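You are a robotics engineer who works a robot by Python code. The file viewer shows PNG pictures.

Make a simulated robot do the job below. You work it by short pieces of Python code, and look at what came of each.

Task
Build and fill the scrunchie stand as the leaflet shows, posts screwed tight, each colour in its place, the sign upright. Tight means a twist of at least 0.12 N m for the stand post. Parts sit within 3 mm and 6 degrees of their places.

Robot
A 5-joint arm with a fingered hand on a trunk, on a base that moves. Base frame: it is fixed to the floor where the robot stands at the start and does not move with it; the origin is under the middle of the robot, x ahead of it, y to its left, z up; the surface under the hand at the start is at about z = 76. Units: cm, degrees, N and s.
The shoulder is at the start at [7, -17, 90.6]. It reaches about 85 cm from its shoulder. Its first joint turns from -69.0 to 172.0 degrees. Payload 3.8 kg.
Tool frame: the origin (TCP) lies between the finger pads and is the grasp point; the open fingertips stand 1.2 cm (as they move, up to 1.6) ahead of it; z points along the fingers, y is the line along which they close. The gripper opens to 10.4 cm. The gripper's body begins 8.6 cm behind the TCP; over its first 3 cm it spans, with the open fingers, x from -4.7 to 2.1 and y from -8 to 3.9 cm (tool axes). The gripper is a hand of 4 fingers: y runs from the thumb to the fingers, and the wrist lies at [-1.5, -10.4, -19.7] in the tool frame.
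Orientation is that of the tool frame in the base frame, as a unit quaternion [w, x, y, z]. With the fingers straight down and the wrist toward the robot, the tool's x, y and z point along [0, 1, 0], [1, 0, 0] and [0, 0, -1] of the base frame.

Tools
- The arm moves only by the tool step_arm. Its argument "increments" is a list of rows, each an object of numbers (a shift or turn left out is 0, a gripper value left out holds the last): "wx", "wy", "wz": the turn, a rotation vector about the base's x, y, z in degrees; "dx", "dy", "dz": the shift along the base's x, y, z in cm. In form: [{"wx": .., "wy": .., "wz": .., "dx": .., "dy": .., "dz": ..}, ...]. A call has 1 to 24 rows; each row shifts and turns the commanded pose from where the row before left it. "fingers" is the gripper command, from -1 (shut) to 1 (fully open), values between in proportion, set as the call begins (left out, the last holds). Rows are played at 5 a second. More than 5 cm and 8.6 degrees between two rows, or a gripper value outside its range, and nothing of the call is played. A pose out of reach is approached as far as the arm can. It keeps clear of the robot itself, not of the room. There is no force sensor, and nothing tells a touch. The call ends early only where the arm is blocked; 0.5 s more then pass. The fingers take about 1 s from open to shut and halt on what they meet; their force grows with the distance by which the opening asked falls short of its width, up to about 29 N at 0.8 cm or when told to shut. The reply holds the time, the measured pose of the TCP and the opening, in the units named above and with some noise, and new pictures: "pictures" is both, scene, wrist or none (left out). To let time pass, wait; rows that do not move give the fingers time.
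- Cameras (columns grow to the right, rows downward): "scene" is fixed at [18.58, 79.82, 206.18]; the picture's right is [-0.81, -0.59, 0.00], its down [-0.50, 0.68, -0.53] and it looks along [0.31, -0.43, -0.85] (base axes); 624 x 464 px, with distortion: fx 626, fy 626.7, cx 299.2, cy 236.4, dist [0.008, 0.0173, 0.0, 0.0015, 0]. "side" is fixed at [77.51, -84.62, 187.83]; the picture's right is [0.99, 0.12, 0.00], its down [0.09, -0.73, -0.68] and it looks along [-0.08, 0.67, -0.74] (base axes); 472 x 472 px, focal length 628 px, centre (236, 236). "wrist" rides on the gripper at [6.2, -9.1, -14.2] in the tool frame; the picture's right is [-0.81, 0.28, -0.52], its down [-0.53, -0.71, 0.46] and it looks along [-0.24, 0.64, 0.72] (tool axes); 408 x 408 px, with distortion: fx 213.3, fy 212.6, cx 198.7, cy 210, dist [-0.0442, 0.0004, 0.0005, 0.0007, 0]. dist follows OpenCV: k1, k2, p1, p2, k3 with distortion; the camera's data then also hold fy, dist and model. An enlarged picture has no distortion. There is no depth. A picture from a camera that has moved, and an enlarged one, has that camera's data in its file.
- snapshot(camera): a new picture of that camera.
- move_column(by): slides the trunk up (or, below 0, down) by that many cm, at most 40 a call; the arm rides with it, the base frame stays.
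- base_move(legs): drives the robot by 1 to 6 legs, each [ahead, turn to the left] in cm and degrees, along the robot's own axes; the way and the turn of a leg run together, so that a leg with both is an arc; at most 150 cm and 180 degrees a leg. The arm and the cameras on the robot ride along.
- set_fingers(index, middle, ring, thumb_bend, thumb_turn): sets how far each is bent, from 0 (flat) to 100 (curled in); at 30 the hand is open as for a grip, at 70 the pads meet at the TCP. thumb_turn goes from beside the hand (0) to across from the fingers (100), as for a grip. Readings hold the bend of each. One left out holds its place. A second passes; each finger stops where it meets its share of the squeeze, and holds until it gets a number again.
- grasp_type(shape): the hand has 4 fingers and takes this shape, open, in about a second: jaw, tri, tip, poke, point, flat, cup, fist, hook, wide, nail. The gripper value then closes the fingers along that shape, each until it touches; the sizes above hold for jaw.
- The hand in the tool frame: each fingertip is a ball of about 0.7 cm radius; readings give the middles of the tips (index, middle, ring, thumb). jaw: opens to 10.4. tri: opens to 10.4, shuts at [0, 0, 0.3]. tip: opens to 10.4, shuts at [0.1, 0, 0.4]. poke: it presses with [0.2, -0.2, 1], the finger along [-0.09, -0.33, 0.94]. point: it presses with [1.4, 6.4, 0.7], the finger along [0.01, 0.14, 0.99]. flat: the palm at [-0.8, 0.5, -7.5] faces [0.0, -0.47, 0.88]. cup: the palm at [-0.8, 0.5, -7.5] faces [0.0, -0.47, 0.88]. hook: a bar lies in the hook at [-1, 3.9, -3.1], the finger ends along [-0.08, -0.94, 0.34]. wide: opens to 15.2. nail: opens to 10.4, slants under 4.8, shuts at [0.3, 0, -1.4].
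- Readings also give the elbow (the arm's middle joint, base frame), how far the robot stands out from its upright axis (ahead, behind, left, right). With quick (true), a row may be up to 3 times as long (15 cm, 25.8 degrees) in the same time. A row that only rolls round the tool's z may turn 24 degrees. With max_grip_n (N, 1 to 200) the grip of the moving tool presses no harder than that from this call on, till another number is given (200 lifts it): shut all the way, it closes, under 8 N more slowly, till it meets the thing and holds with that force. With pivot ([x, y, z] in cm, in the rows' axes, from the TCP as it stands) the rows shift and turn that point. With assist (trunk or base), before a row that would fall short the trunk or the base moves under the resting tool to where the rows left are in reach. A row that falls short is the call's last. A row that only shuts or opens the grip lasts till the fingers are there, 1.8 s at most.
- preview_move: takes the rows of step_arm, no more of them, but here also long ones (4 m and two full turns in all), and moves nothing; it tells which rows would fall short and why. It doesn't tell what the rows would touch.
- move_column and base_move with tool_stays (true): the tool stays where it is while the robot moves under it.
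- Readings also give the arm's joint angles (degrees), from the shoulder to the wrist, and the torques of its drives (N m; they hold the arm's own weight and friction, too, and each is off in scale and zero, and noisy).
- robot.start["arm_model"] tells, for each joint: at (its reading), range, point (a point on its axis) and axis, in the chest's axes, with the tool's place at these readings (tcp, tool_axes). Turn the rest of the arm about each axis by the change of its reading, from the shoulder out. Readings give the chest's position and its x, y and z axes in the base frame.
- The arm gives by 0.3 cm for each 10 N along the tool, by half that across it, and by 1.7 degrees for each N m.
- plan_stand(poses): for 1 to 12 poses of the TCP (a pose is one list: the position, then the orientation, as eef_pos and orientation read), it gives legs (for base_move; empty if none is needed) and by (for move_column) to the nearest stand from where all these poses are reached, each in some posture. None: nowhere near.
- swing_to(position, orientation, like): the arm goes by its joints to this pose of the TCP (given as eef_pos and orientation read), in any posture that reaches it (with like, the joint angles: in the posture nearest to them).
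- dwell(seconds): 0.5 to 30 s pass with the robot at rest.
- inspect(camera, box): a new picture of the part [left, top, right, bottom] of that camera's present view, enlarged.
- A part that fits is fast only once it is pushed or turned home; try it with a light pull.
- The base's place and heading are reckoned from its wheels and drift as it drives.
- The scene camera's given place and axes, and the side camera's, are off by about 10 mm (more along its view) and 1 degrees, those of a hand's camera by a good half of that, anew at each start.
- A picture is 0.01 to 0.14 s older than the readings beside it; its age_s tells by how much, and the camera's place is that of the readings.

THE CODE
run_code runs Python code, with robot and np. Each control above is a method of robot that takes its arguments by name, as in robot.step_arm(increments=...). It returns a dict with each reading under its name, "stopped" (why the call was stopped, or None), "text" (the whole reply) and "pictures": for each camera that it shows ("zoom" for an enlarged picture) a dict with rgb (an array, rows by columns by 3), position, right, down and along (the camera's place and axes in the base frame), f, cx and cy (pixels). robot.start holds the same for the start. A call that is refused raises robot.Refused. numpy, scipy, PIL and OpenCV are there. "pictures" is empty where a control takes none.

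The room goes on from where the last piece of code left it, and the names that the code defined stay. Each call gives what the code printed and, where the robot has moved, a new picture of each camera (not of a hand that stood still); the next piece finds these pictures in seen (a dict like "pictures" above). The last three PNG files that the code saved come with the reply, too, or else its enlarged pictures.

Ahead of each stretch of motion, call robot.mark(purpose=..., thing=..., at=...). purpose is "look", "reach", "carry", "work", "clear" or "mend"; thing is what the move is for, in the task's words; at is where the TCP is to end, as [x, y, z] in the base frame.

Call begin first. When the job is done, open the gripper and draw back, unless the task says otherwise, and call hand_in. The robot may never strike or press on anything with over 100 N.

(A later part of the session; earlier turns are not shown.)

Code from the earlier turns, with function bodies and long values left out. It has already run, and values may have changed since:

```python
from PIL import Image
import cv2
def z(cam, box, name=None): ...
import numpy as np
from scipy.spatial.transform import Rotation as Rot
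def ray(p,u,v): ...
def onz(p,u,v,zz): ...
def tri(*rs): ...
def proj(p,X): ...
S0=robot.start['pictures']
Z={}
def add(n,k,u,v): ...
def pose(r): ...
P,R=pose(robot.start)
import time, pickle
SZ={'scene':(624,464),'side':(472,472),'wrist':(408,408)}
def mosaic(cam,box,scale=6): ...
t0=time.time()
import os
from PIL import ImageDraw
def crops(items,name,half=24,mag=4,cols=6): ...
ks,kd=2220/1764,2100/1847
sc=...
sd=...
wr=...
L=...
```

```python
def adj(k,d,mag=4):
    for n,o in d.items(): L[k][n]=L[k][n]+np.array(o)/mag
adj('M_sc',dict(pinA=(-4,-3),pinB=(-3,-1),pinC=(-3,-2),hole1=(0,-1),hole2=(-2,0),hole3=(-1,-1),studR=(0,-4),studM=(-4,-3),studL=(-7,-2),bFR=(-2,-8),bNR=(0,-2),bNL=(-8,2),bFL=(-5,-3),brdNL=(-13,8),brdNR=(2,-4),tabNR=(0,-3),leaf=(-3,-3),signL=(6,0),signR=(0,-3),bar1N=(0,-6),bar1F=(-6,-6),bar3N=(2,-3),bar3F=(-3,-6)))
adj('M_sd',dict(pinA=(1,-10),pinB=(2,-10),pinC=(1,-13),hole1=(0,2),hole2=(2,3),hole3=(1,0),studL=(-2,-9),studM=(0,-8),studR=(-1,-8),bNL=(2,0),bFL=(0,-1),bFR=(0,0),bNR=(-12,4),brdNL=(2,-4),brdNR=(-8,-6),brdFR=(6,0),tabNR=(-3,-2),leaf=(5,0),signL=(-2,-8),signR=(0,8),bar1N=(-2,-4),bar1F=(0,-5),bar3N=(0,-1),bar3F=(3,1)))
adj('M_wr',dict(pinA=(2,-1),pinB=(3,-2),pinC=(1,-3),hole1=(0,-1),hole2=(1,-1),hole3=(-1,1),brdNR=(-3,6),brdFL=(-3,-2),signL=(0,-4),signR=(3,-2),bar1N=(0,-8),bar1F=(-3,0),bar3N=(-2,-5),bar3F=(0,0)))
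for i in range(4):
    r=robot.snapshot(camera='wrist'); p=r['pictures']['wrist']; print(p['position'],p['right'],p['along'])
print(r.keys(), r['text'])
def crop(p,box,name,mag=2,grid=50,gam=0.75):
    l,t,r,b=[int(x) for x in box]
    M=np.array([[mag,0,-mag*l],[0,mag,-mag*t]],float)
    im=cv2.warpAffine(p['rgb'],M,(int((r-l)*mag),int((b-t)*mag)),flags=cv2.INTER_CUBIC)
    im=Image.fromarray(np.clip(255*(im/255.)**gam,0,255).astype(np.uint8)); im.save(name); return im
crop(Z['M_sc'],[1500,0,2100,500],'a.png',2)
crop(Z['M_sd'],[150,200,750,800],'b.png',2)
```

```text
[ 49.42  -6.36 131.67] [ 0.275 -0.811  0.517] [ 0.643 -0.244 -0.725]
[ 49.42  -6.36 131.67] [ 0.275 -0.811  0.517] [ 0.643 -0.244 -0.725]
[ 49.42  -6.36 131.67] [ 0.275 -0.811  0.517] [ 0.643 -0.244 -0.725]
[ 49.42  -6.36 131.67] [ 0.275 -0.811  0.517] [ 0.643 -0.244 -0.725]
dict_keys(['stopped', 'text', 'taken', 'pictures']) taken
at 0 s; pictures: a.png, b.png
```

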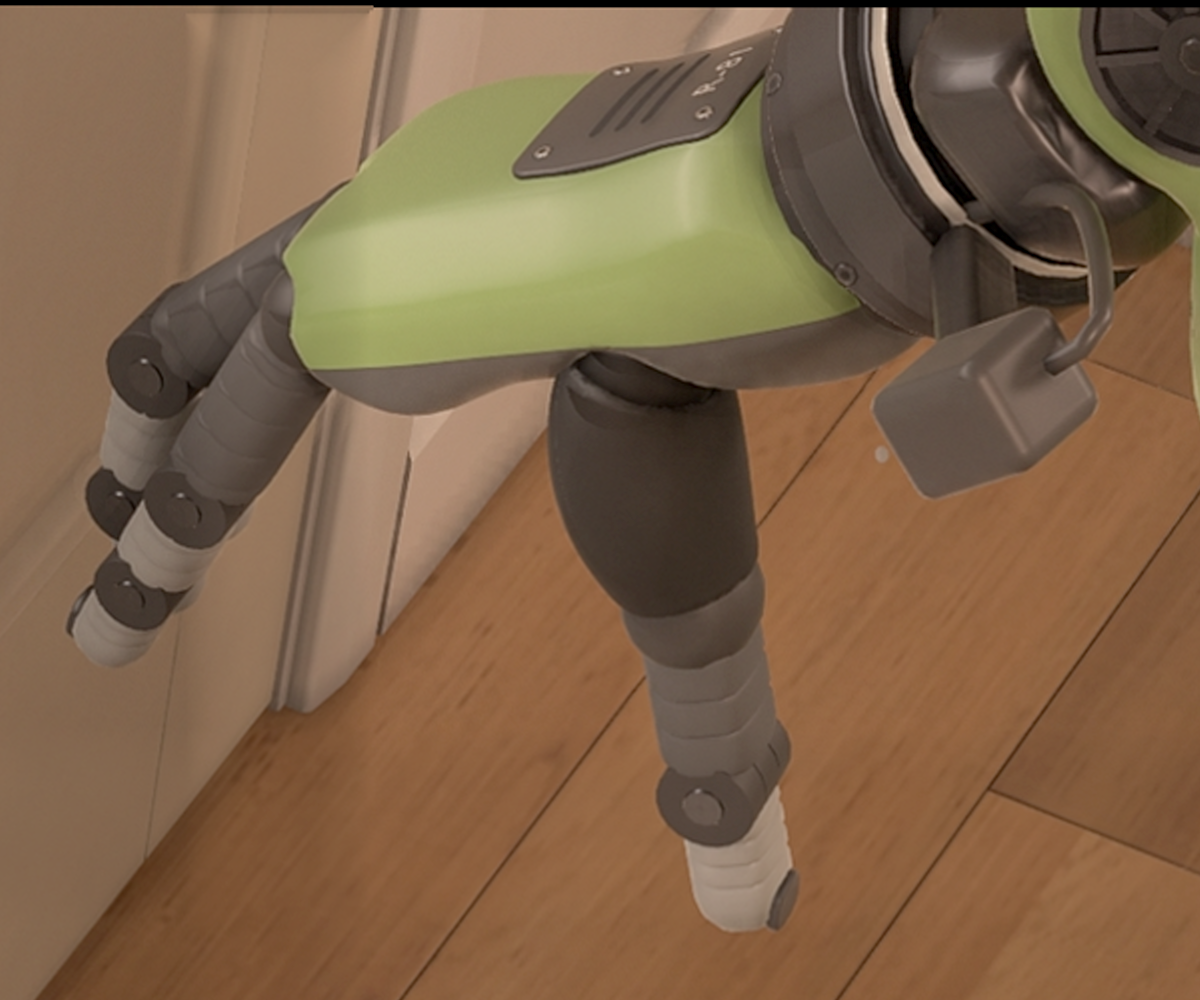

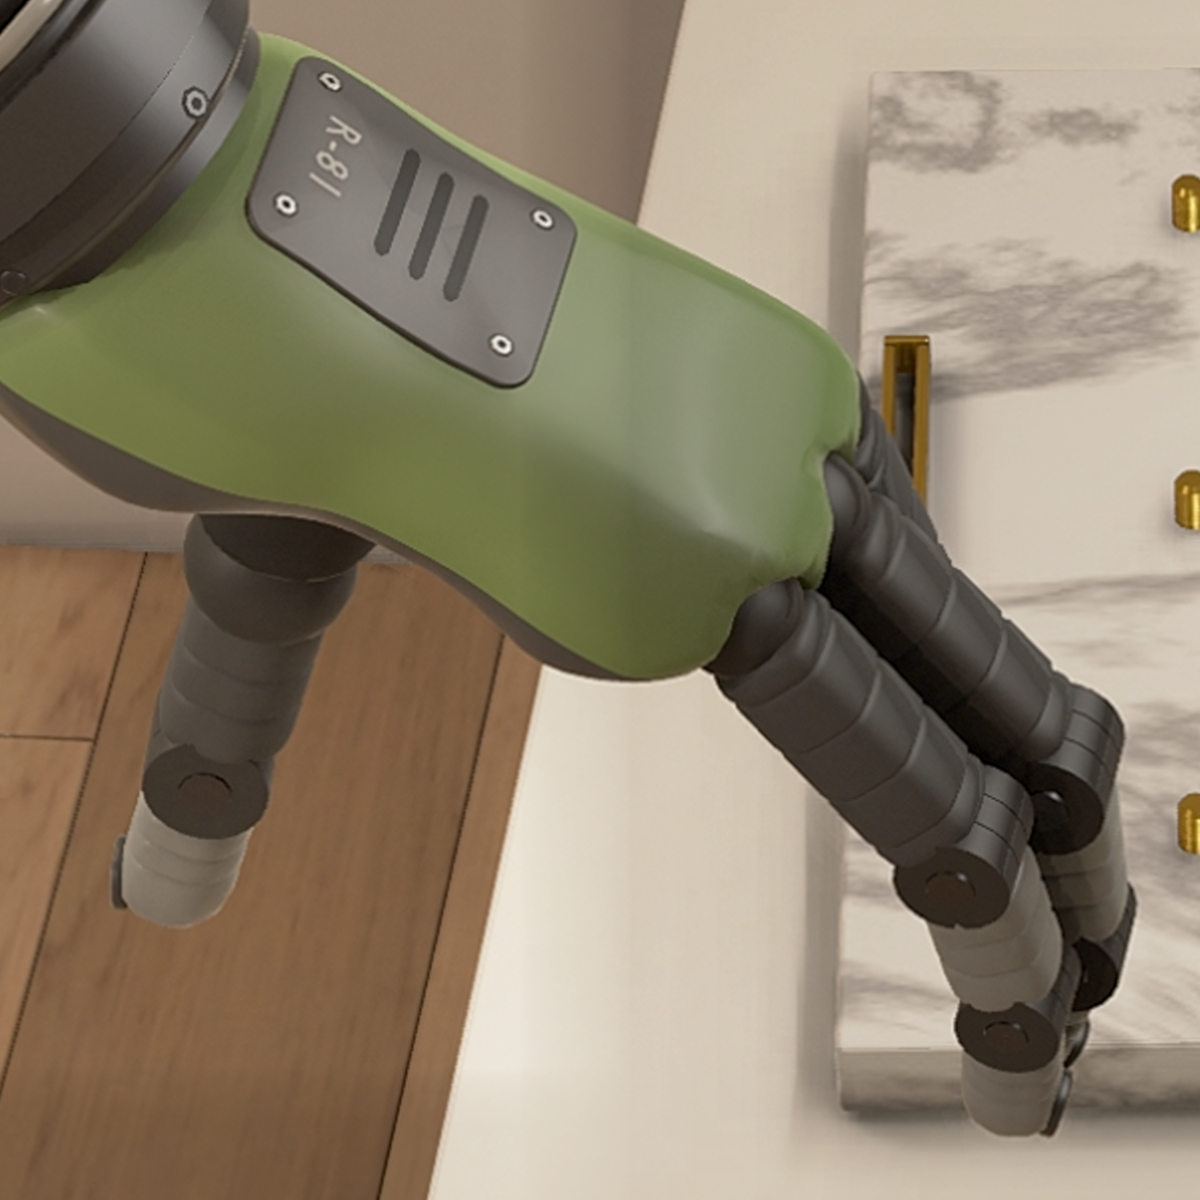

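```python
from scipy.optimize import least_squares
for k,c in [('M_sc','scene'),('M_sd','side'),('M_wr','wrist')]: Z[k]['cam']=c; Z[k]['shot']=0
SHOT={0:dict(P=pose(robot.start)[0],R=pose(robot.start)[1],stand=0)}
OBS=[]  # (pic, name, uv, sigma px)
def meta(p): return {k:v for k,v in p.items() if k!='rgb'}
def ob(p,n,uv,s=1.0): OBS.append((meta(p),n,np.array(uv,float),s))
for k in L:
    for n,uv in L[k].items():
        s=0.6 if n[:4] in('hole','stud') else 1.0 if n[:3] in ('pin','bar') else 1.6
        if n in('leaf',): s=3
        ob(Z[k],n,uv,s)
for n,uv in dict(s1=(703,113),s3=(542,152),s4=(621,70),w1=(772,83),w2=(846,273),dot=(881,454)).items(): ob(Z['M_sc'],'H'+n,np.array(uv)/2+[1500,0],1.0)
for n,uv in dict(s1=(330,81),s2=(286,204),s3=(542,218),s4=(502,343),w1=(195,102)).items(): ob(Z['M_sd'],'H'+n,np.array(uv)/2+[150,200],1.0)
ob(Z['M_sc'],'Hidx',np.array((110,630))/2+[1500,0],3);ob(Z['M_sc'],'Hthb',np.array((738,890))/2+[1500,0],3)
ob(Z['M_sd'],'Hrng',np.array((1012,1090))/2+[150,200],3);ob(Z['M_sd'],'Hthb',np.array((178,878))/2+[150,200],3)
ob(Z['M_wr'],'Hidx',(840,405),5);ob(Z['M_wr'],'Hmid',(897,445),5);ob(Z['M_wr'],'Hthb',(675,1015),8)
ft=np.array(robot.start['fingertips'])
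PRI={'Hidx':(ft[0],0.1),'Hmid':(ft[1],0.1),'Hrng':(ft[2],0.1),'Hthb':(ft[3],0.1),
     'Hdot':([6.2,-9.1,-14.2],2),'Hs1':([0,-3,-15],5),'Hs2':([-3,-3,-15],5),'Hs3':([0,0,-13],5),'Hs4':([-3,0,-13],5),'Hw1':([-1.5,-5,-17],5),'Hw2':([2,-7,-16],5)}
LEVEL=[(['pinA','pinB','pinC'],0.02),(['hole1','hole2','hole3','bar1N','bar1F','bar3N','bar3F'],0.02),(['studL','studM','studR'],0.02),(['bFR','bNR','bNL','bFL'],0.04),(['brdNL','brdNR','brdFR','brdFL'],0.04),(['signL','signR'],0.04)]
EST={}
def Rz(a): c,s=np.cos(a),np.sin(a); return np.array([[c,-s,0],[s,c,0],[0,0,1.]])
def rv(v): return Rot.from_rotvec(v).as_matrix()
def standT(E,k):
    if k==0 or ('stand',k) not in E: return np.eye(3),np.zeros(3)
    d=E[('stand',k)]; Rm=Rz(d[2]); c=np.array([60.,20,0]); return Rm,c-Rm@c+np.array([d[0],d[1],0])
def toolW(E,sh):
    s=SHOT[sh]; Rm,t=standT(E,s['stand']); d=E.get(('shot',sh),np.zeros(6))
    return Rm@(s['P']+d[:3])+t, Rm@rv(d[3:])@s['R']
def camW(E,p):
    A=np.array([p['right'],p['down'],p['along']],float).T
    U,_,Vt=np.linalg.svd(A); A=U@Vt
    o=np.array(p['position'],float); d=E.get(('cam',p['cam']),np.zeros(6))
    o=o+A@d[:3]; A=A@rv(d[3:])
    if p['cam']=='wrist':
        s=SHOT[p['shot']]; Pw,Rw=toolW(E,p['shot'])
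        o=Pw+Rw@s['R'].T@(o-s['P']); A=Rw@s['R'].T@A
    return o,A
def cal(p,E=None):
    o,A=camW(EST if E is None else E,p); q=dict(p); q.update(position=o,right=A[:,0],down=A[:,1],along=A[:,2]); return q
EXTRA=[]
def solve(verbose=True):
    keys=[('cam',c) for c in('scene','side','wrist')]
    shots=sorted({o[0]['shot'] for o in OBS if o[0]['cam']=='wrist' or o[1][0]=='H'})
    keys+=[('shot',s) for s in shots]
    keys+=[('stand',k) for k in sorted({SHOT[s]['stand'] for s in shots}) if k!=0]
    names=sorted({o[1] for o in OBS}); keys+=names
    size=lambda k:3 if isinstance(k,str) or k[0]=='stand' else 6
    for k in keys:
        if k not in EST:
            if isinstance(k,str):
                if k in PRI: EST[k]=np.array(PRI[k][0],float)
                else:
                    oo=[o for o in OBS if o[1]==k]
                    EST[k]=tri(*[ray(cal(o[0]),*o[2]) for o in oo])[0] if len(oo)>1 else onz(cal(oo[0][0]),*oo[0][2],76)
            else: EST[k]=np.zeros(size(k))
    idx=np.cumsum([0]+[size(k) for k in keys])
    un=lambda x:{k:x[idx[i]:idx[i+1]] for i,k in enumerate(keys)}
    def res(x,detail=False):
        E=un(x); out=[]; cc={}; tc={}
        for p,n,uv,s in OBS:
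            ck=(p['cam'],p['shot'] if p['cam']=='wrist' else 0)
            if ck not in cc: cc[ck]=camW(E,p)
            o,A=cc[ck]; X=E[n]
            if n[0]=='H':
                if p['shot'] not in tc: tc[p['shot']]=toolW(E,p['shot'])
                Pw,Rw=tc[p['shot']]; X=Pw+Rw@X
            c=A.T@(X-o)
            out.append((np.array([p['cx']+p['f']*c[0]/c[2],p['cy']+p['f']*c[1]/c[2]])-uv)/s)
        if detail: return out
        for c in('scene','side'): out.append(E[('cam',c)]/np.array([1,1,2,.0175,.0175,.0175]))
        out.append(E[('cam','wrist')]/np.array([.6,.6,1,.01,.01,.01]))
        for k in keys:
            if isinstance(k,str):
                if k in PRI: out.append((E[k]-PRI[k][0])/PRI[k][1])
                else: out.append((E[k]-[70,10,80])/200)
            elif k[0]=='shot': out.append(E[k]/np.array([.04,.04,.04,.001,.001,.001]))
            elif k[0]=='stand': out.append(E[k]/np.array([3,3,.04]))
        for ns,s in LEVEL:
            zz=np.array([E[n][2] for n in ns if n in E]); out.append((zz-zz.mean())/s)
        for fn in EXTRA: out.append(np.atleast_1d(fn(E)))
        return np.concatenate(out)
    x0=np.concatenate([EST[k] for k in keys])
    sol=least_squares(res,x0,x_scale='jac',loss='soft_l1',f_scale=2.5)
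    EST.update({k:v.copy() for k,v in un(sol.x).items()})
    cov=np.linalg.inv(sol.jac.T@sol.jac); sd_=un(np.sqrt(np.diag(cov)))
    if verbose:
        print('cost',round(sol.cost,1),'n',len(sol.fun),len(sol.x))
        for (p,n,uv,s),e in zip(OBS,res(sol.x,True)):
            if np.linalg.norm(e)>2.5: print('  resid',p['cam'],p['shot'],n,(e*s).round(1))
    return sd_
SD=solve()
for k in EST: print(k,EST[k] if isinstance(k,str) else np.r_[EST[k][:3],np.degrees(EST[k][3:])],SD[k][:3])
```

```text
cost 69.2 n 313 132
  resid wrist 0 bar3N [0.9 2.5]
  resid scene 0 Hw1 [21.2  0.7]
  resid side 0 Hw1 [ 3.3 -0.4]
('cam', 'scene') [ 0.139 -0.744  0.532  0.116 -0.666  0.438] [0.613 0.468 1.088]
('cam', 'side') [ 0.418  0.583  0.799  0.798  0.581 -0.262] [0.501 0.193 0.852]
('cam', 'wrist') [ 0.08  -0.358  1.934 -0.162 -0.039 -0.093] [0.115 0.136 0.18 ]
('shot', 0) [-0.001  0.001  0.    -0.001 -0.001 -0.001] [0.04 0.04 0.04]
Hdot [  6.115  -8.814 -14.415] [1.461 0.534 1.272]
Hidx [0.665 5.796 0.27 ] [0.084 0.083 0.089]
Hmid [-1.066  5.888  0.358] [0.087 0.093 0.093]
Hrng [-2.852  5.9   -0.012] [0.091 0.081 0.092]
Hs1 [ -0.15   -2.497 -13.475] [0.1   0.103 0.147]
Hs2 [ -3.417  -2.198 -14.171] [3.786 1.194 3.06 ]
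Hs3 [ -0.144  -0.025 -11.641] [0.097 0.094 0.134]
Hs4 [ -2.564  -0.027 -11.627] [0.099 0.095 0.134]
Hthb [-0.028 -5.995  0.253] [0.081 0.091 0.084]
Hw1 [ -1.234  -3.764 -13.863] [0.104 0.117 0.15 ]
Hw2 [  3.253  -6.605 -14.68 ] [3.714 1.381 3.114]
bFL [61.181 59.063 77.946] [0.435 0.619 0.376]
bFR [66.187 26.493 77.952] [0.298 0.354 0.373]
bNL [47.894 56.99  77.955] [0.432 0.604 0.376]
bNR [52.932 24.476 77.954] [0.286 0.339 0.372]
bar1F [85.787  6.064 78.551] [0.308 0.24  0.375]
bar1N [83.004  5.863 78.554] [0.29  0.231 0.375]
bar3F [ 87.377 -19.948  78.549] [0.294 0.195 0.376]
bar3N [ 84.613 -20.091  78.551] [0.276 0.185 0.375]
brdFL [91.659 13.342 76.55 ] [0.468 0.333 0.381]
brdFR [ 94.419 -30.479  76.55 ] [0.368 0.28  0.381]
brdNL [49.816 10.828 76.547] [0.251 0.242 0.378]
brdNR [ 52.536 -33.109  76.552] [0.22  0.212 0.379]
hole1 [84.566  3.491 78.561] [0.294 0.221 0.375]
hole2 [85.215 -7.003 78.553] [0.283 0.182 0.375]
hole3 [ 85.853 -17.503  78.551] [0.283 0.182 0.376]
leaf [ 87.821  16.3   102.31 ] [0.316 0.314 0.235]
pinA [89.509  9.79  89.406] [0.318 0.266 0.297]
pinB [89.79   5.306 89.407] [0.31  0.242 0.297]
pinC [90.052  0.816 89.407] [0.304 0.222 0.297]
signL [ 91.255 -18.717  81.534] [0.316 0.21  0.366]
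signR [ 91.849 -28.615  81.536] [0.326 0.245 0.367]
studL [56.229 52.272 79.149] [0.397 0.559 0.363]
studM [57.822 41.85  79.157] [0.349 0.473 0.361]
studR [59.431 31.448 79.165] [0.304 0.388 0.359]
tabNR [ 48.433 -36.697  75.707] [0.244 0.243 0.396]
at 0 s; pictures: none, as the robot has not moved
```

```python
OBS[:]=[o for o in OBS if not (o[1]=='Hw1' and o[0]['cam']=='scene')]
SD=solve()
for k in EST: print(k,EST[k] if isinstance(k,str) else np.r_[EST[k][:3],np.degrees(EST[k][3:])],SD[k][:3])
AM=robot.start['arm_model']; JI=[0,1,3,5,6]
AX=np.array(AM['axis'])[JI]; AX/=np.linalg.norm(AX,axis=1)[:,None]; PT=np.array(AM['point'])[JI]; Q0=np.array(AM['at'])[JI]; QR=np.array(AM['range'])[JI]
TCP0=np.array(AM['tcp']); TR0=np.array(AM['tool_axes']).T
def rod(a,t):
    K=np.array([[0,-a[2],a[1]],[a[2],0,-a[0]],[-a[1],a[0],0]]); return np.eye(3)+np.sin(t)*K+(1-np.cos(t))*K@K
def fk(q,full=False):
    Rm=np.eye(3); t=np.zeros(3); pts=[];axs=[]
    for i in range(5):
        pts.append(Rm@PT[i]+t); axs.append(Rm@AX[i])
        Ri=rod(AX[i],np.radians(q[i]-Q0[i])); t=t+Rm@(PT[i]-Ri@PT[i]); Rm=Rm@Ri
    P=Rm@TCP0+t; Rt=Rm@TR0
    return (P,Rt,np.array(pts),np.array(axs)) if full else (P,Rt)
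print(fk([0,0,0,0,0],True)); print(fk([90,0,0,0,0],True))
Csc,Csd,Cwr=cal(Z['M_sc']),cal(Z['M_sd']),cal(Z['M_wr'])
def two(a,b): return tri(ray(Csc,a[0]*ks,a[1]*ks),ray(Csd,b[0]*kd,b[1]*kd))
print('table near edge',onz(Csd,470*kd,0,76),onz(Csd,66*kd,1886*kd,76),'far',onz(Csd,1540*kd,200*kd,76),onz(Csd,1843*kd,1995*kd,76))
print('leaflet bottom',two((693,1140),(909,797)),onz(Csc,50*ks,1702*ks,76))
print('picture low corner',two((416,558),(1757,1148)))
sc0=cal(dict(S0['scene'],cam='scene',shot=0)); sd0=cal(dict(S0['side'],cam='side',shot=0))
print('mint shelf corner',tri(ray(sc0,191,173),ray(sd0,305,75)),tri(ray(sc0,86,115),ray(sd0,377,77)))
print('leg',onz(Csc,1360*ks,1332*ks,0),'wall base?',onz(sd0,120,168,0),onz(sd0,0,160,0))
```

```text
cost 15.5 n 311 132
  resid wrist 0 bar3N [0.9 2.5]
('cam', 'scene') [ 0.11  -0.721  0.609  0.131 -0.65   0.41 ] [0.612 0.468 1.088]
('cam', 'side') [ 0.399  0.569  0.789  0.791  0.585 -0.284] [0.5   0.193 0.853]
('cam', 'wrist') [ 0.077 -0.36   1.93  -0.157 -0.029 -0.117] [0.115 0.136 0.18 ]
('shot', 0) [-0.001  0.001  0.    -0.001 -0.001 -0.001] [0.04 0.04 0.04]
Hdot [  6.128  -8.79  -14.411] [1.462 0.534 1.271]
Hidx [0.668 5.804 0.271] [0.084 0.084 0.089]
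Hmid [-1.066  5.89   0.357] [0.087 0.093 0.093]
Hrng [-2.853  5.891 -0.012] [0.091 0.082 0.092]
Hs1 [ -0.142  -2.501 -13.47 ] [0.1   0.103 0.147]
Hs2 [ -3.423  -2.218 -14.172] [3.785 1.193 3.061]
Hs3 [ -0.135  -0.03  -11.637] [0.097 0.094 0.134]
Hs4 [ -2.557  -0.032 -11.623] [0.099 0.095 0.134]
Hthb [-0.03  -5.995  0.254] [0.081 0.091 0.085]
Hw1 [ -2.607  -3.419 -14.92 ] [3.848 1.266 3.034]
Hw2 [  3.266  -6.58  -14.675] [3.716 1.381 3.113]
bFL [61.162 59.025 77.96 ] [0.435 0.619 0.376]
bFR [66.177 26.471 77.967] [0.298 0.354 0.373]
bNL [47.883 56.948 77.97 ] [0.432 0.605 0.376]
bNR [52.928 24.448 77.968] [0.286 0.339 0.372]
bar1F [85.779  6.055 78.562] [0.308 0.24  0.375]
bar1N [82.996  5.853 78.565] [0.29  0.231 0.375]
bar3F [ 87.378 -19.952  78.561] [0.295 0.195 0.376]
bar3N [ 84.614 -20.096  78.563] [0.276 0.185 0.376]
brdFL [91.642 13.331 76.564] [0.468 0.333 0.381]
brdFR [ 94.424 -30.483  76.564] [0.369 0.28  0.381]
brdNL [49.818 10.802 76.562] [0.251 0.242 0.378]
brdNR [ 52.547 -33.128  76.567] [0.22  0.212 0.379]
hole1 [84.559  3.482 78.573] [0.294 0.221 0.375]
hole2 [85.211 -7.009 78.564] [0.284 0.182 0.375]
hole3 [ 85.853 -17.509  78.563] [0.283 0.182 0.376]
leaf [ 87.805  16.304 102.313] [0.316 0.314 0.235]
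pinA [89.497  9.788 89.413] [0.318 0.267 0.297]
pinB [89.78   5.305 89.414] [0.311 0.242 0.297]
pinC [90.044  0.816 89.414] [0.305 0.222 0.297]
signL [ 91.255 -18.719  81.544] [0.317 0.21  0.366]
signR [ 91.852 -28.617  81.547] [0.326 0.245 0.367]
studL [56.215 52.236 79.163] [0.397 0.56  0.363]
studM [57.811 41.819 79.171] [0.349 0.473 0.361]
studR [59.423 31.422 79.178] [0.304 0.388 0.359]
tabNR [ 48.448 -36.72   75.727] [0.244 0.243 0.396]
(array([  3.488, -15.457, -84.332]), array([[-0.   ,  0.799, -0.602],
       [ 1.   , -0.   , -0.   ],
       [-0.   , -0.602, -0.799]]), array([[  7.   , -10.03 ,   0.01 ],
       [  6.999, -16.95 ,   0.011],
       [  9.968, -16.951, -33.935],
       [  7.012, -16.961, -62.285],
       [  7.009, -16.96 , -67.791]]), array([[ 0., -1.,  0.],
       [-1., -0., -0.],
       [ 0., -1.,  0.],
       [ 0., -1.,  0.],
       [ 0., -0., -1.]]))
(array([ 91.342, -15.449,  -3.501]), array([[-0.   ,  0.602,  0.799],
       [ 1.   ,  0.   , -0.   ],
       [-0.   ,  0.799, -0.602]]), array([[  7.   , -10.03 ,   0.01 ],
       [  7.   , -16.95 ,   0.01 ],
       [ 40.946, -16.947,   2.979],
       [ 69.296, -16.954,   0.023],
       [ 74.802, -16.953,   0.019]]), array([[ 0., -1.,  0.],
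       [ 0., -0., -1.],
       [-0., -1.,  0.],
       [-0., -1.,  0.],
       [ 1., -0.,  0.]]))
table near edge [41.295 78.798 76.   ] [ 48.55  -36.849  76.   ] far [103.171  67.831  76.   ] [109.78  -32.956  76.   ]
leaflet bottom (array([72.854, 18.438, 76.112]), [0.0, 0.0]) [78.423 59.907 76.   ]
picture low corner (array([107.763,  -0.904,  80.851]), [0.64, 0.64])
mint shelf corner (array([ 79.142,  33.382, 113.154]), [0.07, 0.07]) (array([ 97.787,  36.01 , 115.71 ]), [4.5, 4.5])
leg [ 51.495 -33.459   0.   ] wall base? [  1.098 125.699   0.   ] [-54.684 123.807   0.   ]
at 0 s; pictures: none, as the robot has not moved
```

```python
a=z("scene",[380,200,624,464],'a.png')
b=z("side",[0,0,240,472],'b.png')
c=z("scene",[400,0,624,220],'c.png')
```

```text
at 0 s; pictures: a.png, b.png, c.png
```

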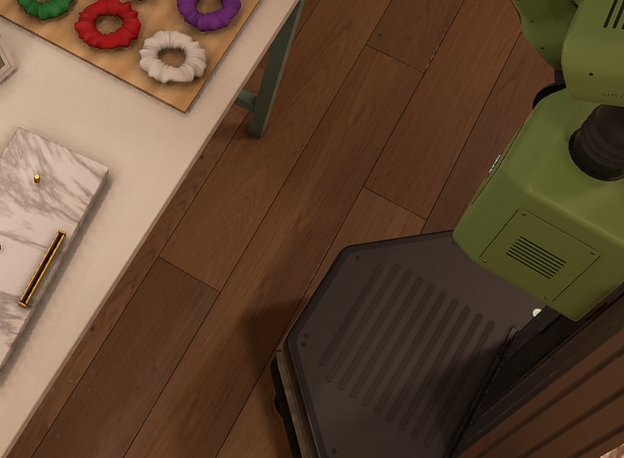

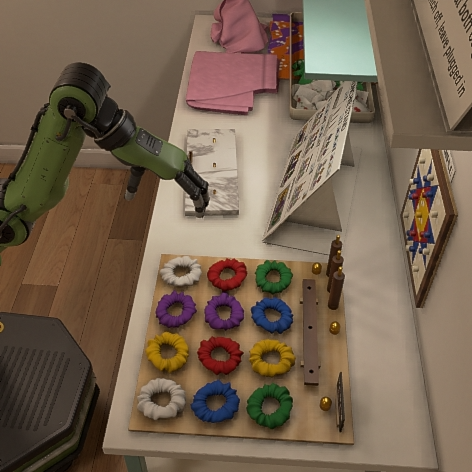

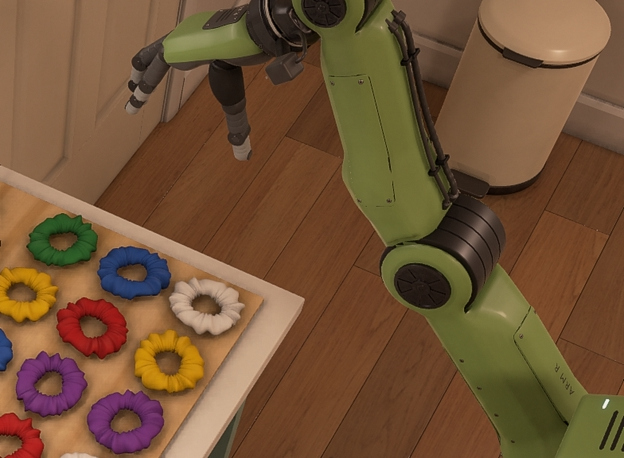

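```python
P00,R00,pts0,_=fk([0,0,0,0,0],True)
SH=np.array([7,-16.95,0.01]); UA=pts0[2]-pts0[1]; FA=pts0[3]-pts0[2]
WT=R00.T@(pts0[3]-P00); A7=R00.T@np.array([0,0,-1.]); print(WT,A7,UA,FA)
l1,l2=np.hypot(UA[0],UA[2]),np.hypot(FA[0],FA[2]); o1=np.arctan2(UA[0],-UA[2]); o2=np.arctan2(FA[0],-FA[2])
def Rdown(yaw,tx=0,ty=0):
    # yaw 0: wrist toward -x (tool y = +x); tx>0 tilts the roll axis toward vertical
    R0=np.array([[0,1,0],[1,0,0],[0,0,-1.]]).T
    return Rz(np.radians(yaw))@R0@rod(np.array([1.,0,0]),np.radians(tx))@rod(np.array([0,1.,0]),np.radians(ty))
print('roll axis',Rdown(0)@A7,Rdown(0,37)@A7)
def ikh(P,R,hs):
    """P,R in robot frame (z absolute); for trunk heights hs returns q (n,5), residual, elbow"""
    W=P+R@WT; a=R@A7; out=[]
    D=W[None]-(SH[None]+np.c_[0*hs,0*hs,hs]); d=np.linalg.norm(D,axis=1); Dn=D/d[:,None]
    c=(d*d-l1*l1-l2*l2)/(2*l1*l2); ok=np.abs(c)<=1; g=np.arccos(np.clip(c,-1,1)); q4=g+o1-o2
    al=o1+np.arctan2(l2*np.sin(g),l1+l2*np.cos(g))
    for sg in (1,-1):
        e=sg*np.cross(a[None],Dn); e/=np.linalg.norm(e,axis=1)[:,None]
        u=Dn*np.cos(al)[:,None]-np.cross(e,Dn)*np.sin(al)[:,None]
        f=np.cross(e,u)
        q1=np.arctan2(f[:,2],f[:,0]); q2=np.arctan2(-u[:,1],-e[:,1])
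        tot=np.arctan2(f@a,u@a); q6=(tot-q4+np.pi)%(2*np.pi)-np.pi
        xt=R[:,0]; q7=np.arctan2(np.cross(-e,xt[None])@a,(-e)@xt)
        el=SH[None]+np.c_[0*hs,0*hs,hs]+f*UA[0]-u*UA[2]
        out.append((np.degrees(np.c_[q1,q2,q4,q6,q7]),np.where(ok,f[:,1],np.nan),el))
    return out
HS=np.arange(55,149,0.25)
def ik(P,R,margin=1.0):
    sols=[]
    for bi,(q,r,el) in enumerate(ikh(P,R,HS)):
        for i in np.where(r[:-1]*r[1:]<0)[0]:
            if abs(r[i]-r[i+1])>0.3: continue
            w=r[i]/(r[i]-r[i+1]); h=HS[i]+w*.25
            qq,rr,ee=ikh(P,R,np.array([h]))[bi]
            if np.all(qq[0]>QR[:,0]+margin) and np.all(qq[0]<QR[:,1]-margin): sols.append((h,qq[0],ee[0]))
    return sols
q=[70,30,40,-90,20]; P,R=fk(q); print(ik(P+[0,0,100],R))
for rad in (40,50,60,66,72):
  for b in (20,10,0,-10,-20,-30,-45,-60,-75,-90,-110,-130):
    P=np.array([7+rad*np.cos(np.radians(b)),-17+rad*np.sin(np.radians(b)),87.])
    ys=[];hh=[]
    for y in range(-180,180,3):
        s=ik(P,Rdown(b+y))
        if s: ys.append(y);hh.append(s[0][0])
    if ys:
        seg=np.split(np.arange(len(ys)),np.where(np.diff(ys)>3)[0]+1)
        print(rad,b,[(ys[s[0]],ys[s[-1]],round(hh[s[0]]),round(hh[s[-1]])) for s in seg])
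```

```text
[ -1.506 -10.45  -19.73 ] [0.    0.602 0.799] [  2.969  -0.001 -33.946] [ -2.956  -0.01  -28.35 ]
roll axis [ 0.602  0.    -0.799] [-0.  0. -1.]
[(np.float64(99.9732579219589), array([ 70.028,  30.007,  40.007, -90.025,  19.988]), array([ 35.642, -33.927,  92.733])), (np.float64(116.1360560324658), array([ 65.602,  27.661,  16.155, -62.279,  23.138]), array([ 35.604, -32.711, 106.422]))]
40 20 [(-3, 12, 148, 122), (153, 156, 141, 144)]
40 10 [(0, 3, 135, 123), (168, 168, 143, 143)]
40 0 [(-3, -3, 133, 133)]
40 -10 [(-12, -3, 120, 143), (21, 72, 115, 96)]
40 -20 [(-156, -156, 145, 145), (-21, -3, 121, 144), (6, 141, 125, 111)]
40 -30 [(-141, -138, 146, 143), (-33, -3, 123, 145), (9, 144, 127, 121)]
40 -45 [(-111, -93, 148, 139), (-69, 0, 134, 147), (12, 126, 131, 127)]
40 -60 [(-57, 114, 149, 132)]
40 -75 [(-9, 3, 148, 143), (51, 114, 148, 136)]
40 -90 [(-3, 0, 147, 143), (81, 117, 148, 140)]
40 -110 [(-3, -3, 148, 148), (105, 129, 148, 142)]
40 -130 [(132, 141, 146, 143)]
50 20 [(3, 15, 144, 118)]
50 10 [(0, 6, 145, 109)]
50 0 [(-3, -3, 125, 125)]
50 -10 [(-12, -6, 118, 139)]
50 -20 [(-21, -6, 121, 147), (12, 69, 122, 92)]
50 -30 [(-36, -9, 119, 146), (12, 102, 126, 92), (159, 159, 104, 104)]
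50 -45 [(-132, -117, 133, 133), (-75, -15, 128, 147), (15, 144, 129, 112)]
50 -60 [(-90, -45, 145, 149), (15, 129, 133, 120)]
50 -75 [(12, 126, 137, 124)]
50 -90 [(9, 15, 141, 147), (42, 126, 148, 128)]
50 -110 [(117, 117, 133, 133), (123, 123, 131, 131), (129, 132, 129, 129)]
50 -130 [(51, 129, 136, 129)]
60 20 [(-15, -9, 69, 73), (6, 12, 139, 103)]
60 10 [(-6, -6, 71, 71), (3, 3, 94, 94)]
60 -10 [(-9, -6, 99, 139), (3, 6, 73, 70)]
60 -20 [(-18, -9, 104, 142), (3, 15, 76, 70)]
60 -30 [(-27, -12, 103, 144), (6, 54, 76, 85)]
60 -45 [(-51, -18, 109, 145), (9, 75, 77, 90)]
60 -60 [(-87, -36, 115, 143), (18, 87, 77, 107)]
60 -75 [(-102, -102, 117, 117), (21, 90, 132, 111)]
60 -90 [(18, 78, 136, 123), (84, 90, 98, 104)]
60 -110 [(12, 24, 140, 142), (72, 81, 127, 110)]
60 -130 [(-51, -30, 73, 73), (9, 9, 144, 144), (18, 51, 143, 114)]
66 20 [(-12, 9, 78, 104)]
66 10 [(-6, 3, 78, 101)]
66 -10 [(-6, 3, 97, 79)]
66 -20 [(-15, 9, 111, 79)]
66 -30 [(-21, 12, 105, 80), (18, 33, 112, 87)]
66 -45 [(-36, 48, 108, 95)]
66 -60 [(-57, 54, 112, 108)]
66 -75 [(-69, 57, 107, 111)]
66 -90 [(-72, 57, 101, 103)]
66 -110 [(-57, 51, 88, 108)]
66 -130 [(-36, 33, 81, 108)]
72 20 [(0, 3, 98, 104)]
72 10 [(0, 0, 100, 100)]
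72 -10 [(-3, -3, 100, 100)]
72 -20 [(-6, 0, 103, 96)]
72 -30 [(-12, 0, 109, 96)]
72 -45 [(-18, 0, 108, 97)]
72 -60 [(-27, 3, 111, 97)]
72 -75 [(-30, 6, 105, 98)]
72 -90 [(-27, 9, 100, 99)]
72 -110 [(-12, 15, 96, 105)]
72 -130 [(-6, 12, 95, 107)]
at 0 s; pictures: none, as the robot has not moved
```

```python
for rad,b in [(62,-80),(64,-80),(66,-80),(64,-90),(65,-90),(66,-90),(64,-100),(64,-65),(64,-45)]:
    P=np.array([7+rad*np.cos(np.radians(b)),-17+rad*np.sin(np.radians(b)),87.])
    print(rad,b)
    print('  ',' '.join(f"{y}:"+'/'.join(f"{s[0]:.0f}" for s in ik(P,Rdown(b+y))) for y in range(-90,91,10)))
def rowsfrom(poses,P0,R0):
    rows=[]
    for P,R in poses:
        w=np.degrees(Rot.from_matrix(R@R0.T).as_rotvec()); d=P-P0
        rows.append(dict(dx=float(d[0]),dy=float(d[1]),dz=float(d[2]),wx=float(w[0]),wy=float(w[1]),wz=float(w[2]))); P0,R0=P,R
    return rows
Ps,Rs=pose(robot.start)
qa=Q0; qb=np.array([90,85,45,-98,0.])
poses=[]
for s in np.linspace(0,1,13)[1:]:
    P,R=fk(qa+(qb-qa)*s); poses.append((P+[0,0,90.6],R))
print(poses[-1])
r=robot.preview_move(increments=rowsfrom(poses,Ps,Rs)); print(r)
for dz in (3,6,10,15,-3,-6,-10,-15):
    r=robot.preview_move(increments=rowsfrom(poses+[(poses[-1][0]+[0,0,dz],poses[-1][1])],Ps,Rs)); print(dz,r['text'])
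```

```text
62 -80
   -90: -80: -70: -60: -50: -40: -30: -20:83 -10:82 0:81 10:81 20:82 30:82/131 40:84/130 50:86/128 60:89/125 70:93/120 80: 90:
64 -80
   -90: -80:104 -70:97 -60:93 -50:90 -40:88 -30:86 -20:84 -10:84 0:83 10:83 20:84 30:85/128 40:86/127 50:89/124 60:94/120 70: 80: 90:
66 -80
   -90: -80: -70:104 -60:97 -50:93 -40:90 -30:88 -20:87 -10:86 0:85 10:85 20:86 30:87/125 40:90/123 50:94/119 60: 70: 80: 90:
64 -90
   -90: -80:99 -70:93 -60:90 -50:87 -40:85 -30:84 -20:83 -10:83 0:83 10:84 20:85/131 30:86/131 40:89/129 50:92/126 60:96 70: 80: 90:
65 -90
   -90: -80:106 -70:96 -60:91 -50:88 -40:86 -30:85 -20:84 -10:84 0:84 10:85 20:86 30:88/129 40:90/127 50:94/124 60:100 70: 80: 90:
66 -90
   -90: -80: -70:99 -60:94 -50:90 -40:88 -30:86 -20:85 -10:85 0:85 10:86 20:87 30:89/127 40:92/125 50:97 60: 70: 80: 90:
64 -100
   -90: -80:96 -70:90 -60:87 -50:84 -40:83 -30:82 -20:82 -10:82 0:83 10:84 20:86/134 30:88/133 40:91/131 50:95 60:100 70: 80: 90:
64 -65
   -90: -80: -70:109/123 -60:101/130 -50:96 -40:92 -30:89 -20:87 -10:84 0:83 10:82 20:82 30:82/124 40:84/122 50:87/119 60:114 70: 80: 90:
64 -45
   -90: -80: -70: -60: -50: -40:107/125 -30:97/134 -20:91 -10:86 0:83 10:80 20:79 30:79/116 40:113 50:108 60: 70: 80: 90:
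(array([ 14.295, -83.103,  91.808]), array([[ 0.996,  0.087,  0.   ],
       [ 0.087, -0.996, -0.   ],
       [ 0.   ,  0.   , -1.   ]]))
{'stopped': None, 'text': 'every row is in reach\nfingertips at the last pose, as now bent (base frame): [[15.4, -88.8, 91.6], [13.7, -89.1, 91.5], [12.0, -89.2, 91.9], [13.8, -77.2, 91.7]]', 'every row is in reach': '', 'fingertips at the last pose, as now bent (base frame)': [[15.4, -88.8, 91.6], [13.7, -89.1, 91.5], [12.0, -89.2, 91.9], [13.8, -77.2, 91.7]], 'pictures': {}}
3 would fall short: row 13 (row 13: the arm can't take that pose from this posture; short by 3.0 cm and 0.0 degrees; no clear posture reaches the last pose from here; with assist the robot looks for a place from which the rows are in reach)
fingertips at the last pose, as now bent (base frame): [[15.4, -88.8, 94.6], [13.7, -89.1, 94.5], [12.0, -89.2, 94.9], [13.8, -77.2, 94.7]]
6 would fall short: row 13 (row 13: the arm can't take that pose from this posture; short by 6.0 cm and 0.0 degrees; no clear posture reaches the last pose from here; with assist the robot looks for a place from which the rows are in reach)
fingertips at the last pose, as now bent (base frame): [[15.4, -88.8, 97.6], [13.7, -89.1, 97.5], [12.0, -89.2, 97.9], [13.8, -77.2, 97.7]]
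10 would fall short: row 13 (row 13: the arm can't take that pose from this posture; short by 10.0 cm and 0.0 degrees; the last pose is in reach with the trunk moved by 10.0 cm; with assist the robot looks for a place from which the rows are in reach)
fingertips at the last pose, as now bent (base frame): [[15.4, -88.8, 101.6], [13.7, -89.1, 101.5], [12.0, -89.2, 101.9], [13.8, -77.2, 101.7]]
15 would fall short: row 13 (row 13: the arm can't take that pose from this posture; short by 15.0 cm and 0.0 degrees; the last pose is in reach with the trunk moved by 15.0 cm; with assist the robot looks for a place from which the rows are in reach)
fingertips at the last pose, as now bent (base frame): [[15.4, -88.8, 106.6], [13.7, -89.1, 106.5], [12.0, -89.2, 106.9], [13.8, -77.2, 106.7]]
-3 would fall short: row 13 (row 13: the arm can't take that pose from this posture; short by 2.6 cm and 0.0 degrees; no clear posture reaches the last pose from here; with assist the robot looks for a place from which the rows are in reach)
fingertips at the last pose, as now bent (base frame): [[15.4, -88.8, 88.6], [13.7, -89.1, 88.5], [12.0, -89.2, 88.9], [13.8, -77.2, 88.7]]
-6 would fall short: row 13 (row 13: the arm can't take that pose from this posture; short by 5.6 cm and 0.0 degrees; no clear posture reaches the last pose from here; with assist the robot looks for a place from which the rows are in reach)
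fingertips at the last pose, as now bent (base frame): [[15.4, -88.8, 85.6], [13.7, -89.1, 85.5], [12.0, -89.2, 85.9], [13.8, -77.2, 85.7]]
-10 would fall short: row 13 (row 13: the arm can't take that pose from this posture; short by 9.5 cm and 0.0 degrees; the last pose is in reach with the trunk moved by -10.0 cm; with assist the robot looks for a place from which the rows are in reach)
fingertips at the last pose, as now bent (base frame): [[15.4, -88.8, 81.6], [13.7, -89.1, 81.5], [12.0, -89.2, 81.9], [13.8, -77.2, 81.7]]
-15 would fall short: row 13 (row 13: the arm can't take that pose from this posture; short by 14.5 cm and 0.0 degrees; the last pose is in reach with the trunk moved by -15.0 cm; with assist the robot looks for a place from which the rows are in reach)
fingertips at the last pose, as now bent (base frame): [[15.4, -88.8, 76.6], [13.7, -89.1, 76.5], [12.0, -89.2, 76.9], [13.8, -77.2, 76.7]]
at 0 s; pictures: scene, wrist, side
```

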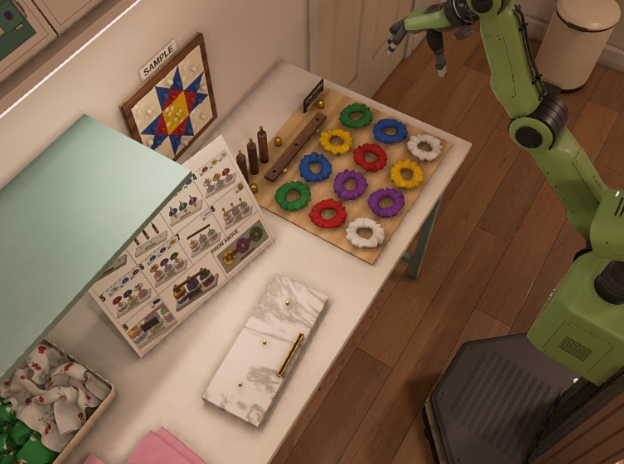

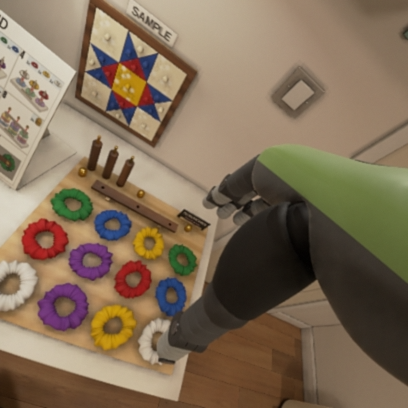

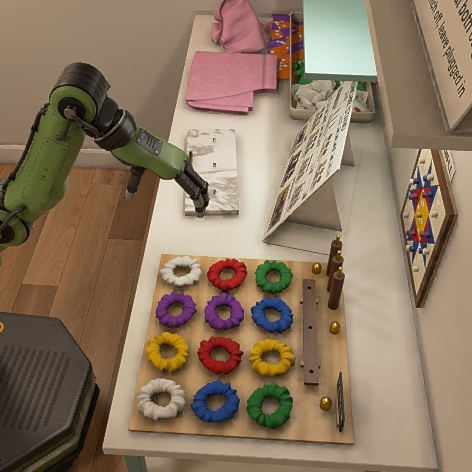

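```python
def ikls(Pg,dirw,q0,ptool=np.zeros(3),dtool=np.array([0,0,1.]),yaw=None,ytool=np.array([0,1.,0]),wt=(1,1,1),iters=25):
    """chest frame. tool point ptool at Pg, tool direction dtool along dirw, optional yaw (deg) of ytool; weighted LS with limits"""
    q=np.array(q0,float)
    for it in range(iters):
        P,R,pts,axs=fk(q,True); X=P+R@ptool; d=R@dtool
        Jp=np.cross(axs,X[None]-pts).T; Jd=np.cross(axs,d[None]).T
        e=[(Pg-X)*wt[0],(dirw-d)*57.3*wt[1]]; J=[Jp*wt[0],Jd*57.3*wt[1]]
        if yaw is not None:
            y=R@ytool; a=np.arctan2(y[1],y[0]); dy=np.cross(axs,y[None]); Ja=(y[0]*dy[:,1]-y[1]*dy[:,0])/(y[0]**2+y[1]**2)
            e.append([((np.radians(yaw)-a+np.pi)%(2*np.pi)-np.pi)*57.3*wt[2]]); J.append(Ja[None]*57.3*wt[2])
        e=np.concatenate(e); J=np.vstack(J)
        free=np.ones(5,bool)
        for _ in range(3):
            dq=np.zeros(5); Jf=J[:,free]; dq[free]=np.degrees(np.linalg.solve(Jf.T@Jf+1e-3*np.eye(free.sum()),Jf.T@e))
            hit=free&(((q<=QR[:,0]+1.0)&(dq<0))|((q>=QR[:,1]-1.0)&(dq>0)))
            if not hit.any(): break
            free&=~hit
        m=np.abs(dq).max()
        if m>12: dq*=12/m
        q=np.clip(q+dq,QR[:,0]+1.0,QR[:,1]-1.0)
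        if m<1e-3: break
    P,R=fk(q); X=P+R@ptool; d=R@dtool
    ey=0 if yaw is None else (np.degrees(np.arctan2((R@ytool)[1],(R@ytool)[0]))-yaw+180)%360-180
    return q,np.linalg.norm(X-Pg),np.degrees(np.arccos(np.clip(d@dirw,-1,1))),ey
DOWN=np.array([0,0,-1.])
def stroke(q0,t,tol=1.5,step=6):
    dt=np.array([0,np.sin(np.radians(t)),np.cos(np.radians(t))]); pt=np.array([-.25,0,.4])
    P,R=fk(q0); X=P+R@pt; y0=np.degrees(np.arctan2(R[1,1],R[0,1])); lim=[]
    for sg in(-1,1):
        q=q0; k=0
        while abs(k)<170:
            q,ep,et,ey=ikls(X,DOWN,q,pt,dt,y0+k+sg*step,wt=(20,1,3),iters=8)
            if et>tol or ep>.1 or abs(ey)>1: break
            k+=sg*step
        lim.append(k)
    return lim,X
t0=time.time()
for t in (0,10,20,25,28,32,37):
    best=[]
    for q1,q2 in [(90,90),(90,60),(90,30),(90,0),(80,0),(70,0),(90,110)]:
        for q4 in (4,8,12,18,25,32,40,50):
            q6=37-t-q1-q4
            if q6<-114: continue
            lim,X=stroke(np.array([q1,q2,q4,q6,0.]),t)
            best.append((lim[1]-lim[0],q1,q2,q4,lim))
    best.sort(reverse=True); print(t,best[:5])
print(time.time()-t0)
```

```text
0 [(42, 90, 110, 32, [-36, 6]), (36, 90, 110, 25, [-30, 6]), (36, 90, 90, 50, [-24, 12]), (36, 90, 90, 8, [-24, 12]), (36, 90, 90, 4, [-24, 12])]
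10 [(54, 90, 110, 32, [-48, 6]), (42, 90, 110, 25, [-36, 6]), (42, 90, 90, 40, [-30, 12]), (42, 90, 90, 32, [-30, 12]), (42, 90, 90, 25, [-30, 12])]
20 [(84, 90, 110, 25, [-72, 12]), (78, 90, 90, 32, [-60, 18]), (78, 90, 90, 25, [-60, 18]), (78, 90, 90, 18, [-60, 18]), (78, 90, 90, 12, [-60, 18])]
25 [(144, 90, 90, 18, [-120, 24]), (144, 90, 90, 8, [-126, 18]), (138, 90, 110, 12, [-120, 18]), (138, 90, 90, 12, [-120, 18]), (132, 90, 60, 8, [-114, 18])]
28 [(120, 90, 60, 25, [-48, 72]), (114, 90, 30, 4, [-108, 6]), (108, 90, 60, 32, [-12, 96]), (102, 90, 30, 8, [-90, 12]), (96, 90, 60, 18, [-60, 36])]
32 [(126, 90, 30, 18, [-48, 78]), (114, 90, 110, 18, [-18, 96]), (114, 90, 110, 12, [-18, 96]), (114, 90, 60, 18, [-24, 90]), (114, 90, 60, 12, [-18, 96])]
37 [(174, 70, 0, 18, [-168, 6]), (168, 70, 0, 12, [-168, 0]), (162, 70, 0, 25, [-96, 66]), (132, 70, 0, 32, [-66, 66]), (120, 80, 0, 25, [-42, 78])]
5.151104211807251
at 0 s; pictures: none, as the robot has not moved
```

```python
def sweep(X,t,yaws,q0=None,pt=np.array([-.25,0,.4])):
    dt=np.array([0,np.sin(np.radians(t)),np.cos(np.radians(t))]); out={}
    b=np.degrees(np.arctan2(X[1]-SH[1],X[0]-SH[0]))
    for ys in ([y for y in yaws if y>=0],[y for y in yaws if y<=0][::-1]):
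        q=np.array([85,-b,15,-100,0.]) if q0 is None else q0
        for y in ys:
            q,ep,et,ey=ikls(X,DOWN,q,pt,dt,b+y,wt=(20,1,3),iters=12); out[y]=(q,ep,et,ey)
    return [out[y] for y in yaws]
yaws=list(range(-160,161,20)); t0=time.time()
for t in (25,30,33,37):
    res_=[]
    for b in (0,-3,-8,-15,-30,-60,-90):
        for rad in (52,54,56,58,59,60,61,62,63):
            for dz in (-28,-24,-20,-18,-16,-14,-12,-10,-8,-5):
                X=np.array([SH[0]+rad*np.cos(np.radians(b)),SH[1]+rad*np.sin(np.radians(b)),dz])
                o=sweep(X,t,yaws); ok=np.array([e[2]<1.2 and e[1]<.1 and abs(e[3])<1 for e in o])
                run=0;bs=0;be=0
                for i,v in enumerate(ok):
                    run=run+1 if v else 0
                    if run>bs: bs=run;be=i
                if bs>1: res_.append(((bs-1)*20,b,rad,dz,yaws[be-bs+1],yaws[be],round(max(e[2] for e in o[be-bs+1:be+1]),2)))
    res_.sort(key=lambda r:(-r[0],r[-1])); print(t,time.time()-t0); [print('  ',r) for r in res_[:8]]
    if time.time()-t0>200: break
```

```text
25 39.01723027229309
   (120, -60, 63, -16, -100, 20, np.float64(1.09))
   (100, -30, 62, -24, -160, -60, np.float64(0.99))
   (100, -60, 62, -12, -60, 40, np.float64(1.07))
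   (100, -90, 63, -14, -100, 0, np.float64(1.11))
   (80, -30, 62, -28, -160, -80, np.float64(0.64))
   (80, -90, 61, -18, 80, 160, np.float64(0.82))
   (80, -90, 62, -10, -80, 0, np.float64(0.85))
   (80, -90, 61, -16, 80, 160, np.float64(0.91))
30 78.91314792633057
   (100, -15, 62, -28, -120, -20, np.float64(0.57))
   (100, -90, 60, -12, 0, 100, np.float64(0.93))
   (100, -90, 61, -18, 0, 100, np.float64(0.93))
   (100, -90, 61, -16, 0, 100, np.float64(0.95))
   (100, -90, 61, -20, 0, 100, np.float64(1.05))
   (100, -60, 61, -16, 0, 100, np.float64(1.09))
   (100, -15, 62, -24, -120, -20, np.float64(1.18))
   (80, -60, 59, -8, 0, 80, np.float64(0.49))
33 118.39890432357788
   (80, -30, 59, -10, -20, 60, np.float64(0.95))
   (80, -8, 61, -28, -120, -40, np.float64(1.01))
   (80, -15, 59, -10, -20, 60, np.float64(1.04))
   (80, -30, 60, -16, -20, 60, np.float64(1.08))
   (80, -30, 59, -12, -20, 60, np.float64(1.09))
   (80, -8, 62, -28, -140, -60, np.float64(1.2))
   (60, -8, 61, -24, -80, -20, np.float64(0.27))
   (60, -15, 59, -12, -20, 40, np.float64(0.47))
37 159.28166604042053
   (120, 0, 58, -24, -40, 80, np.float64(1.12))
   (100, -3, 58, -28, 0, 100, np.float64(1.1))
   (100, 0, 58, -28, -40, 60, np.float64(1.18))
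   (80, 0, 58, -16, -20, 60, np.float64(0.43))
   (80, 0, 58, -18, -20, 60, np.float64(0.48))
   (80, -3, 58, -14, -20, 60, np.float64(0.54))
   (80, 0, 58, -20, -20, 60, np.float64(0.57))
   (80, 0, 58, -14, -20, 60, np.float64(0.57))
at 0 s; pictures: none, as the robot has not moved
```

```python
def circ(c,r,n=48): a=np.linspace(0,2*np.pi,n); return np.array(c)[None]+r*np.c_[np.cos(a),np.sin(a),0*a]
def projN(p,X):
    X=np.atleast_2d(X)-p['position']; c=np.c_[X@p['right'],X@p['down'],X@p['along']]
    if 'dist' in p:
        K=np.array([[p['f'],0,p['cx']],[0,p['fy'],p['cy']],[0,0,1]]); return cv2.projectPoints(c,np.zeros(3),np.zeros(3),K,np.array(p['dist'],float))[0][:,0]
    return np.c_[p['cx']+p['f']*c[:,0]/c[:,2],p['cy']+p['f']*c[:,1]/c[:,2]]
def view(p,center,half,curves=(),mag=3,gam=0.7):
    u,v=projN(p,center)[0]; hw,hh=(half,half) if np.isscalar(half) else half
    M=np.array([[mag,0,mag*(hw-u)],[0,mag,mag*(hh-v)]],float)
    im=cv2.warpAffine(p['rgb'],M,(int(2*hw*mag),int(2*hh*mag)),flags=cv2.INTER_CUBIC)
    im=np.ascontiguousarray(np.clip(255*(im/255.)**gam,0,255).astype(np.uint8))
    for c in curves:
        uv=projN(p,c)*mag+M[:,2]
        if len(uv)==1: cv2.drawMarker(im,tuple(int(round(x)) for x in uv[0]),(0,255,255),cv2.MARKER_CROSS,8,1)
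        else: cv2.polylines(im,[np.round(uv*16).astype(np.int32)],False,(0,255,255),1,cv2.LINE_AA,4)
    return im
def hsave(ims,name):
    H=max(i.shape[0] for i in ims); Image.fromarray(np.hstack([np.pad(i,((0,H-i.shape[0]),(0,4),(0,0))) for i in ims])).save(name)
pc=EST['pinC']; zb=76.565
cv=[circ(pc-[0,0,.1],.35),circ([pc[0],pc[1],87.3],1.2),circ([pc[0],pc[1],87.3],.35),circ([pc[0],pc[1],zb],1.2),circ([pc[0],pc[1],zb+1.2],1.2)]
hsave([view(c,pc-[0,0,6.3],(70,150),cv) for c in (Csc,Csd,Cwr)],'a.png')
s=EST['studM']; cv=[circ(s-[0,0,.1],.4),circ([s[0],s[1],77.965],.4)]
hsave([view(c,s-[0,0,.5],30,cv,6) for c in (Csc,Csd)],'b.png')
# top-down rectified views
def ortho(p,x0,x1,y0,y1,zz,res=20):
    xs=np.arange(x1,x0,-1/res); ys=np.arange(y1,y0,-1/res); X,Y=np.meshgrid(xs,ys,indexing='ij')
    uv=projN(p,np.c_[X.ravel(),Y.ravel(),np.full(X.size,zz)]).astype(np.float32).reshape(*X.shape,2)
    return cv2.remap(p['rgb'],uv[...,0],uv[...,1],cv2.INTER_LINEAR)
hsave([ortho(c,48,96,-35,15,77.8,14) for c in (Csc,Csd)],'c.png')
```

```text
at 0 s; pictures: a.png, b.png, c.png
```

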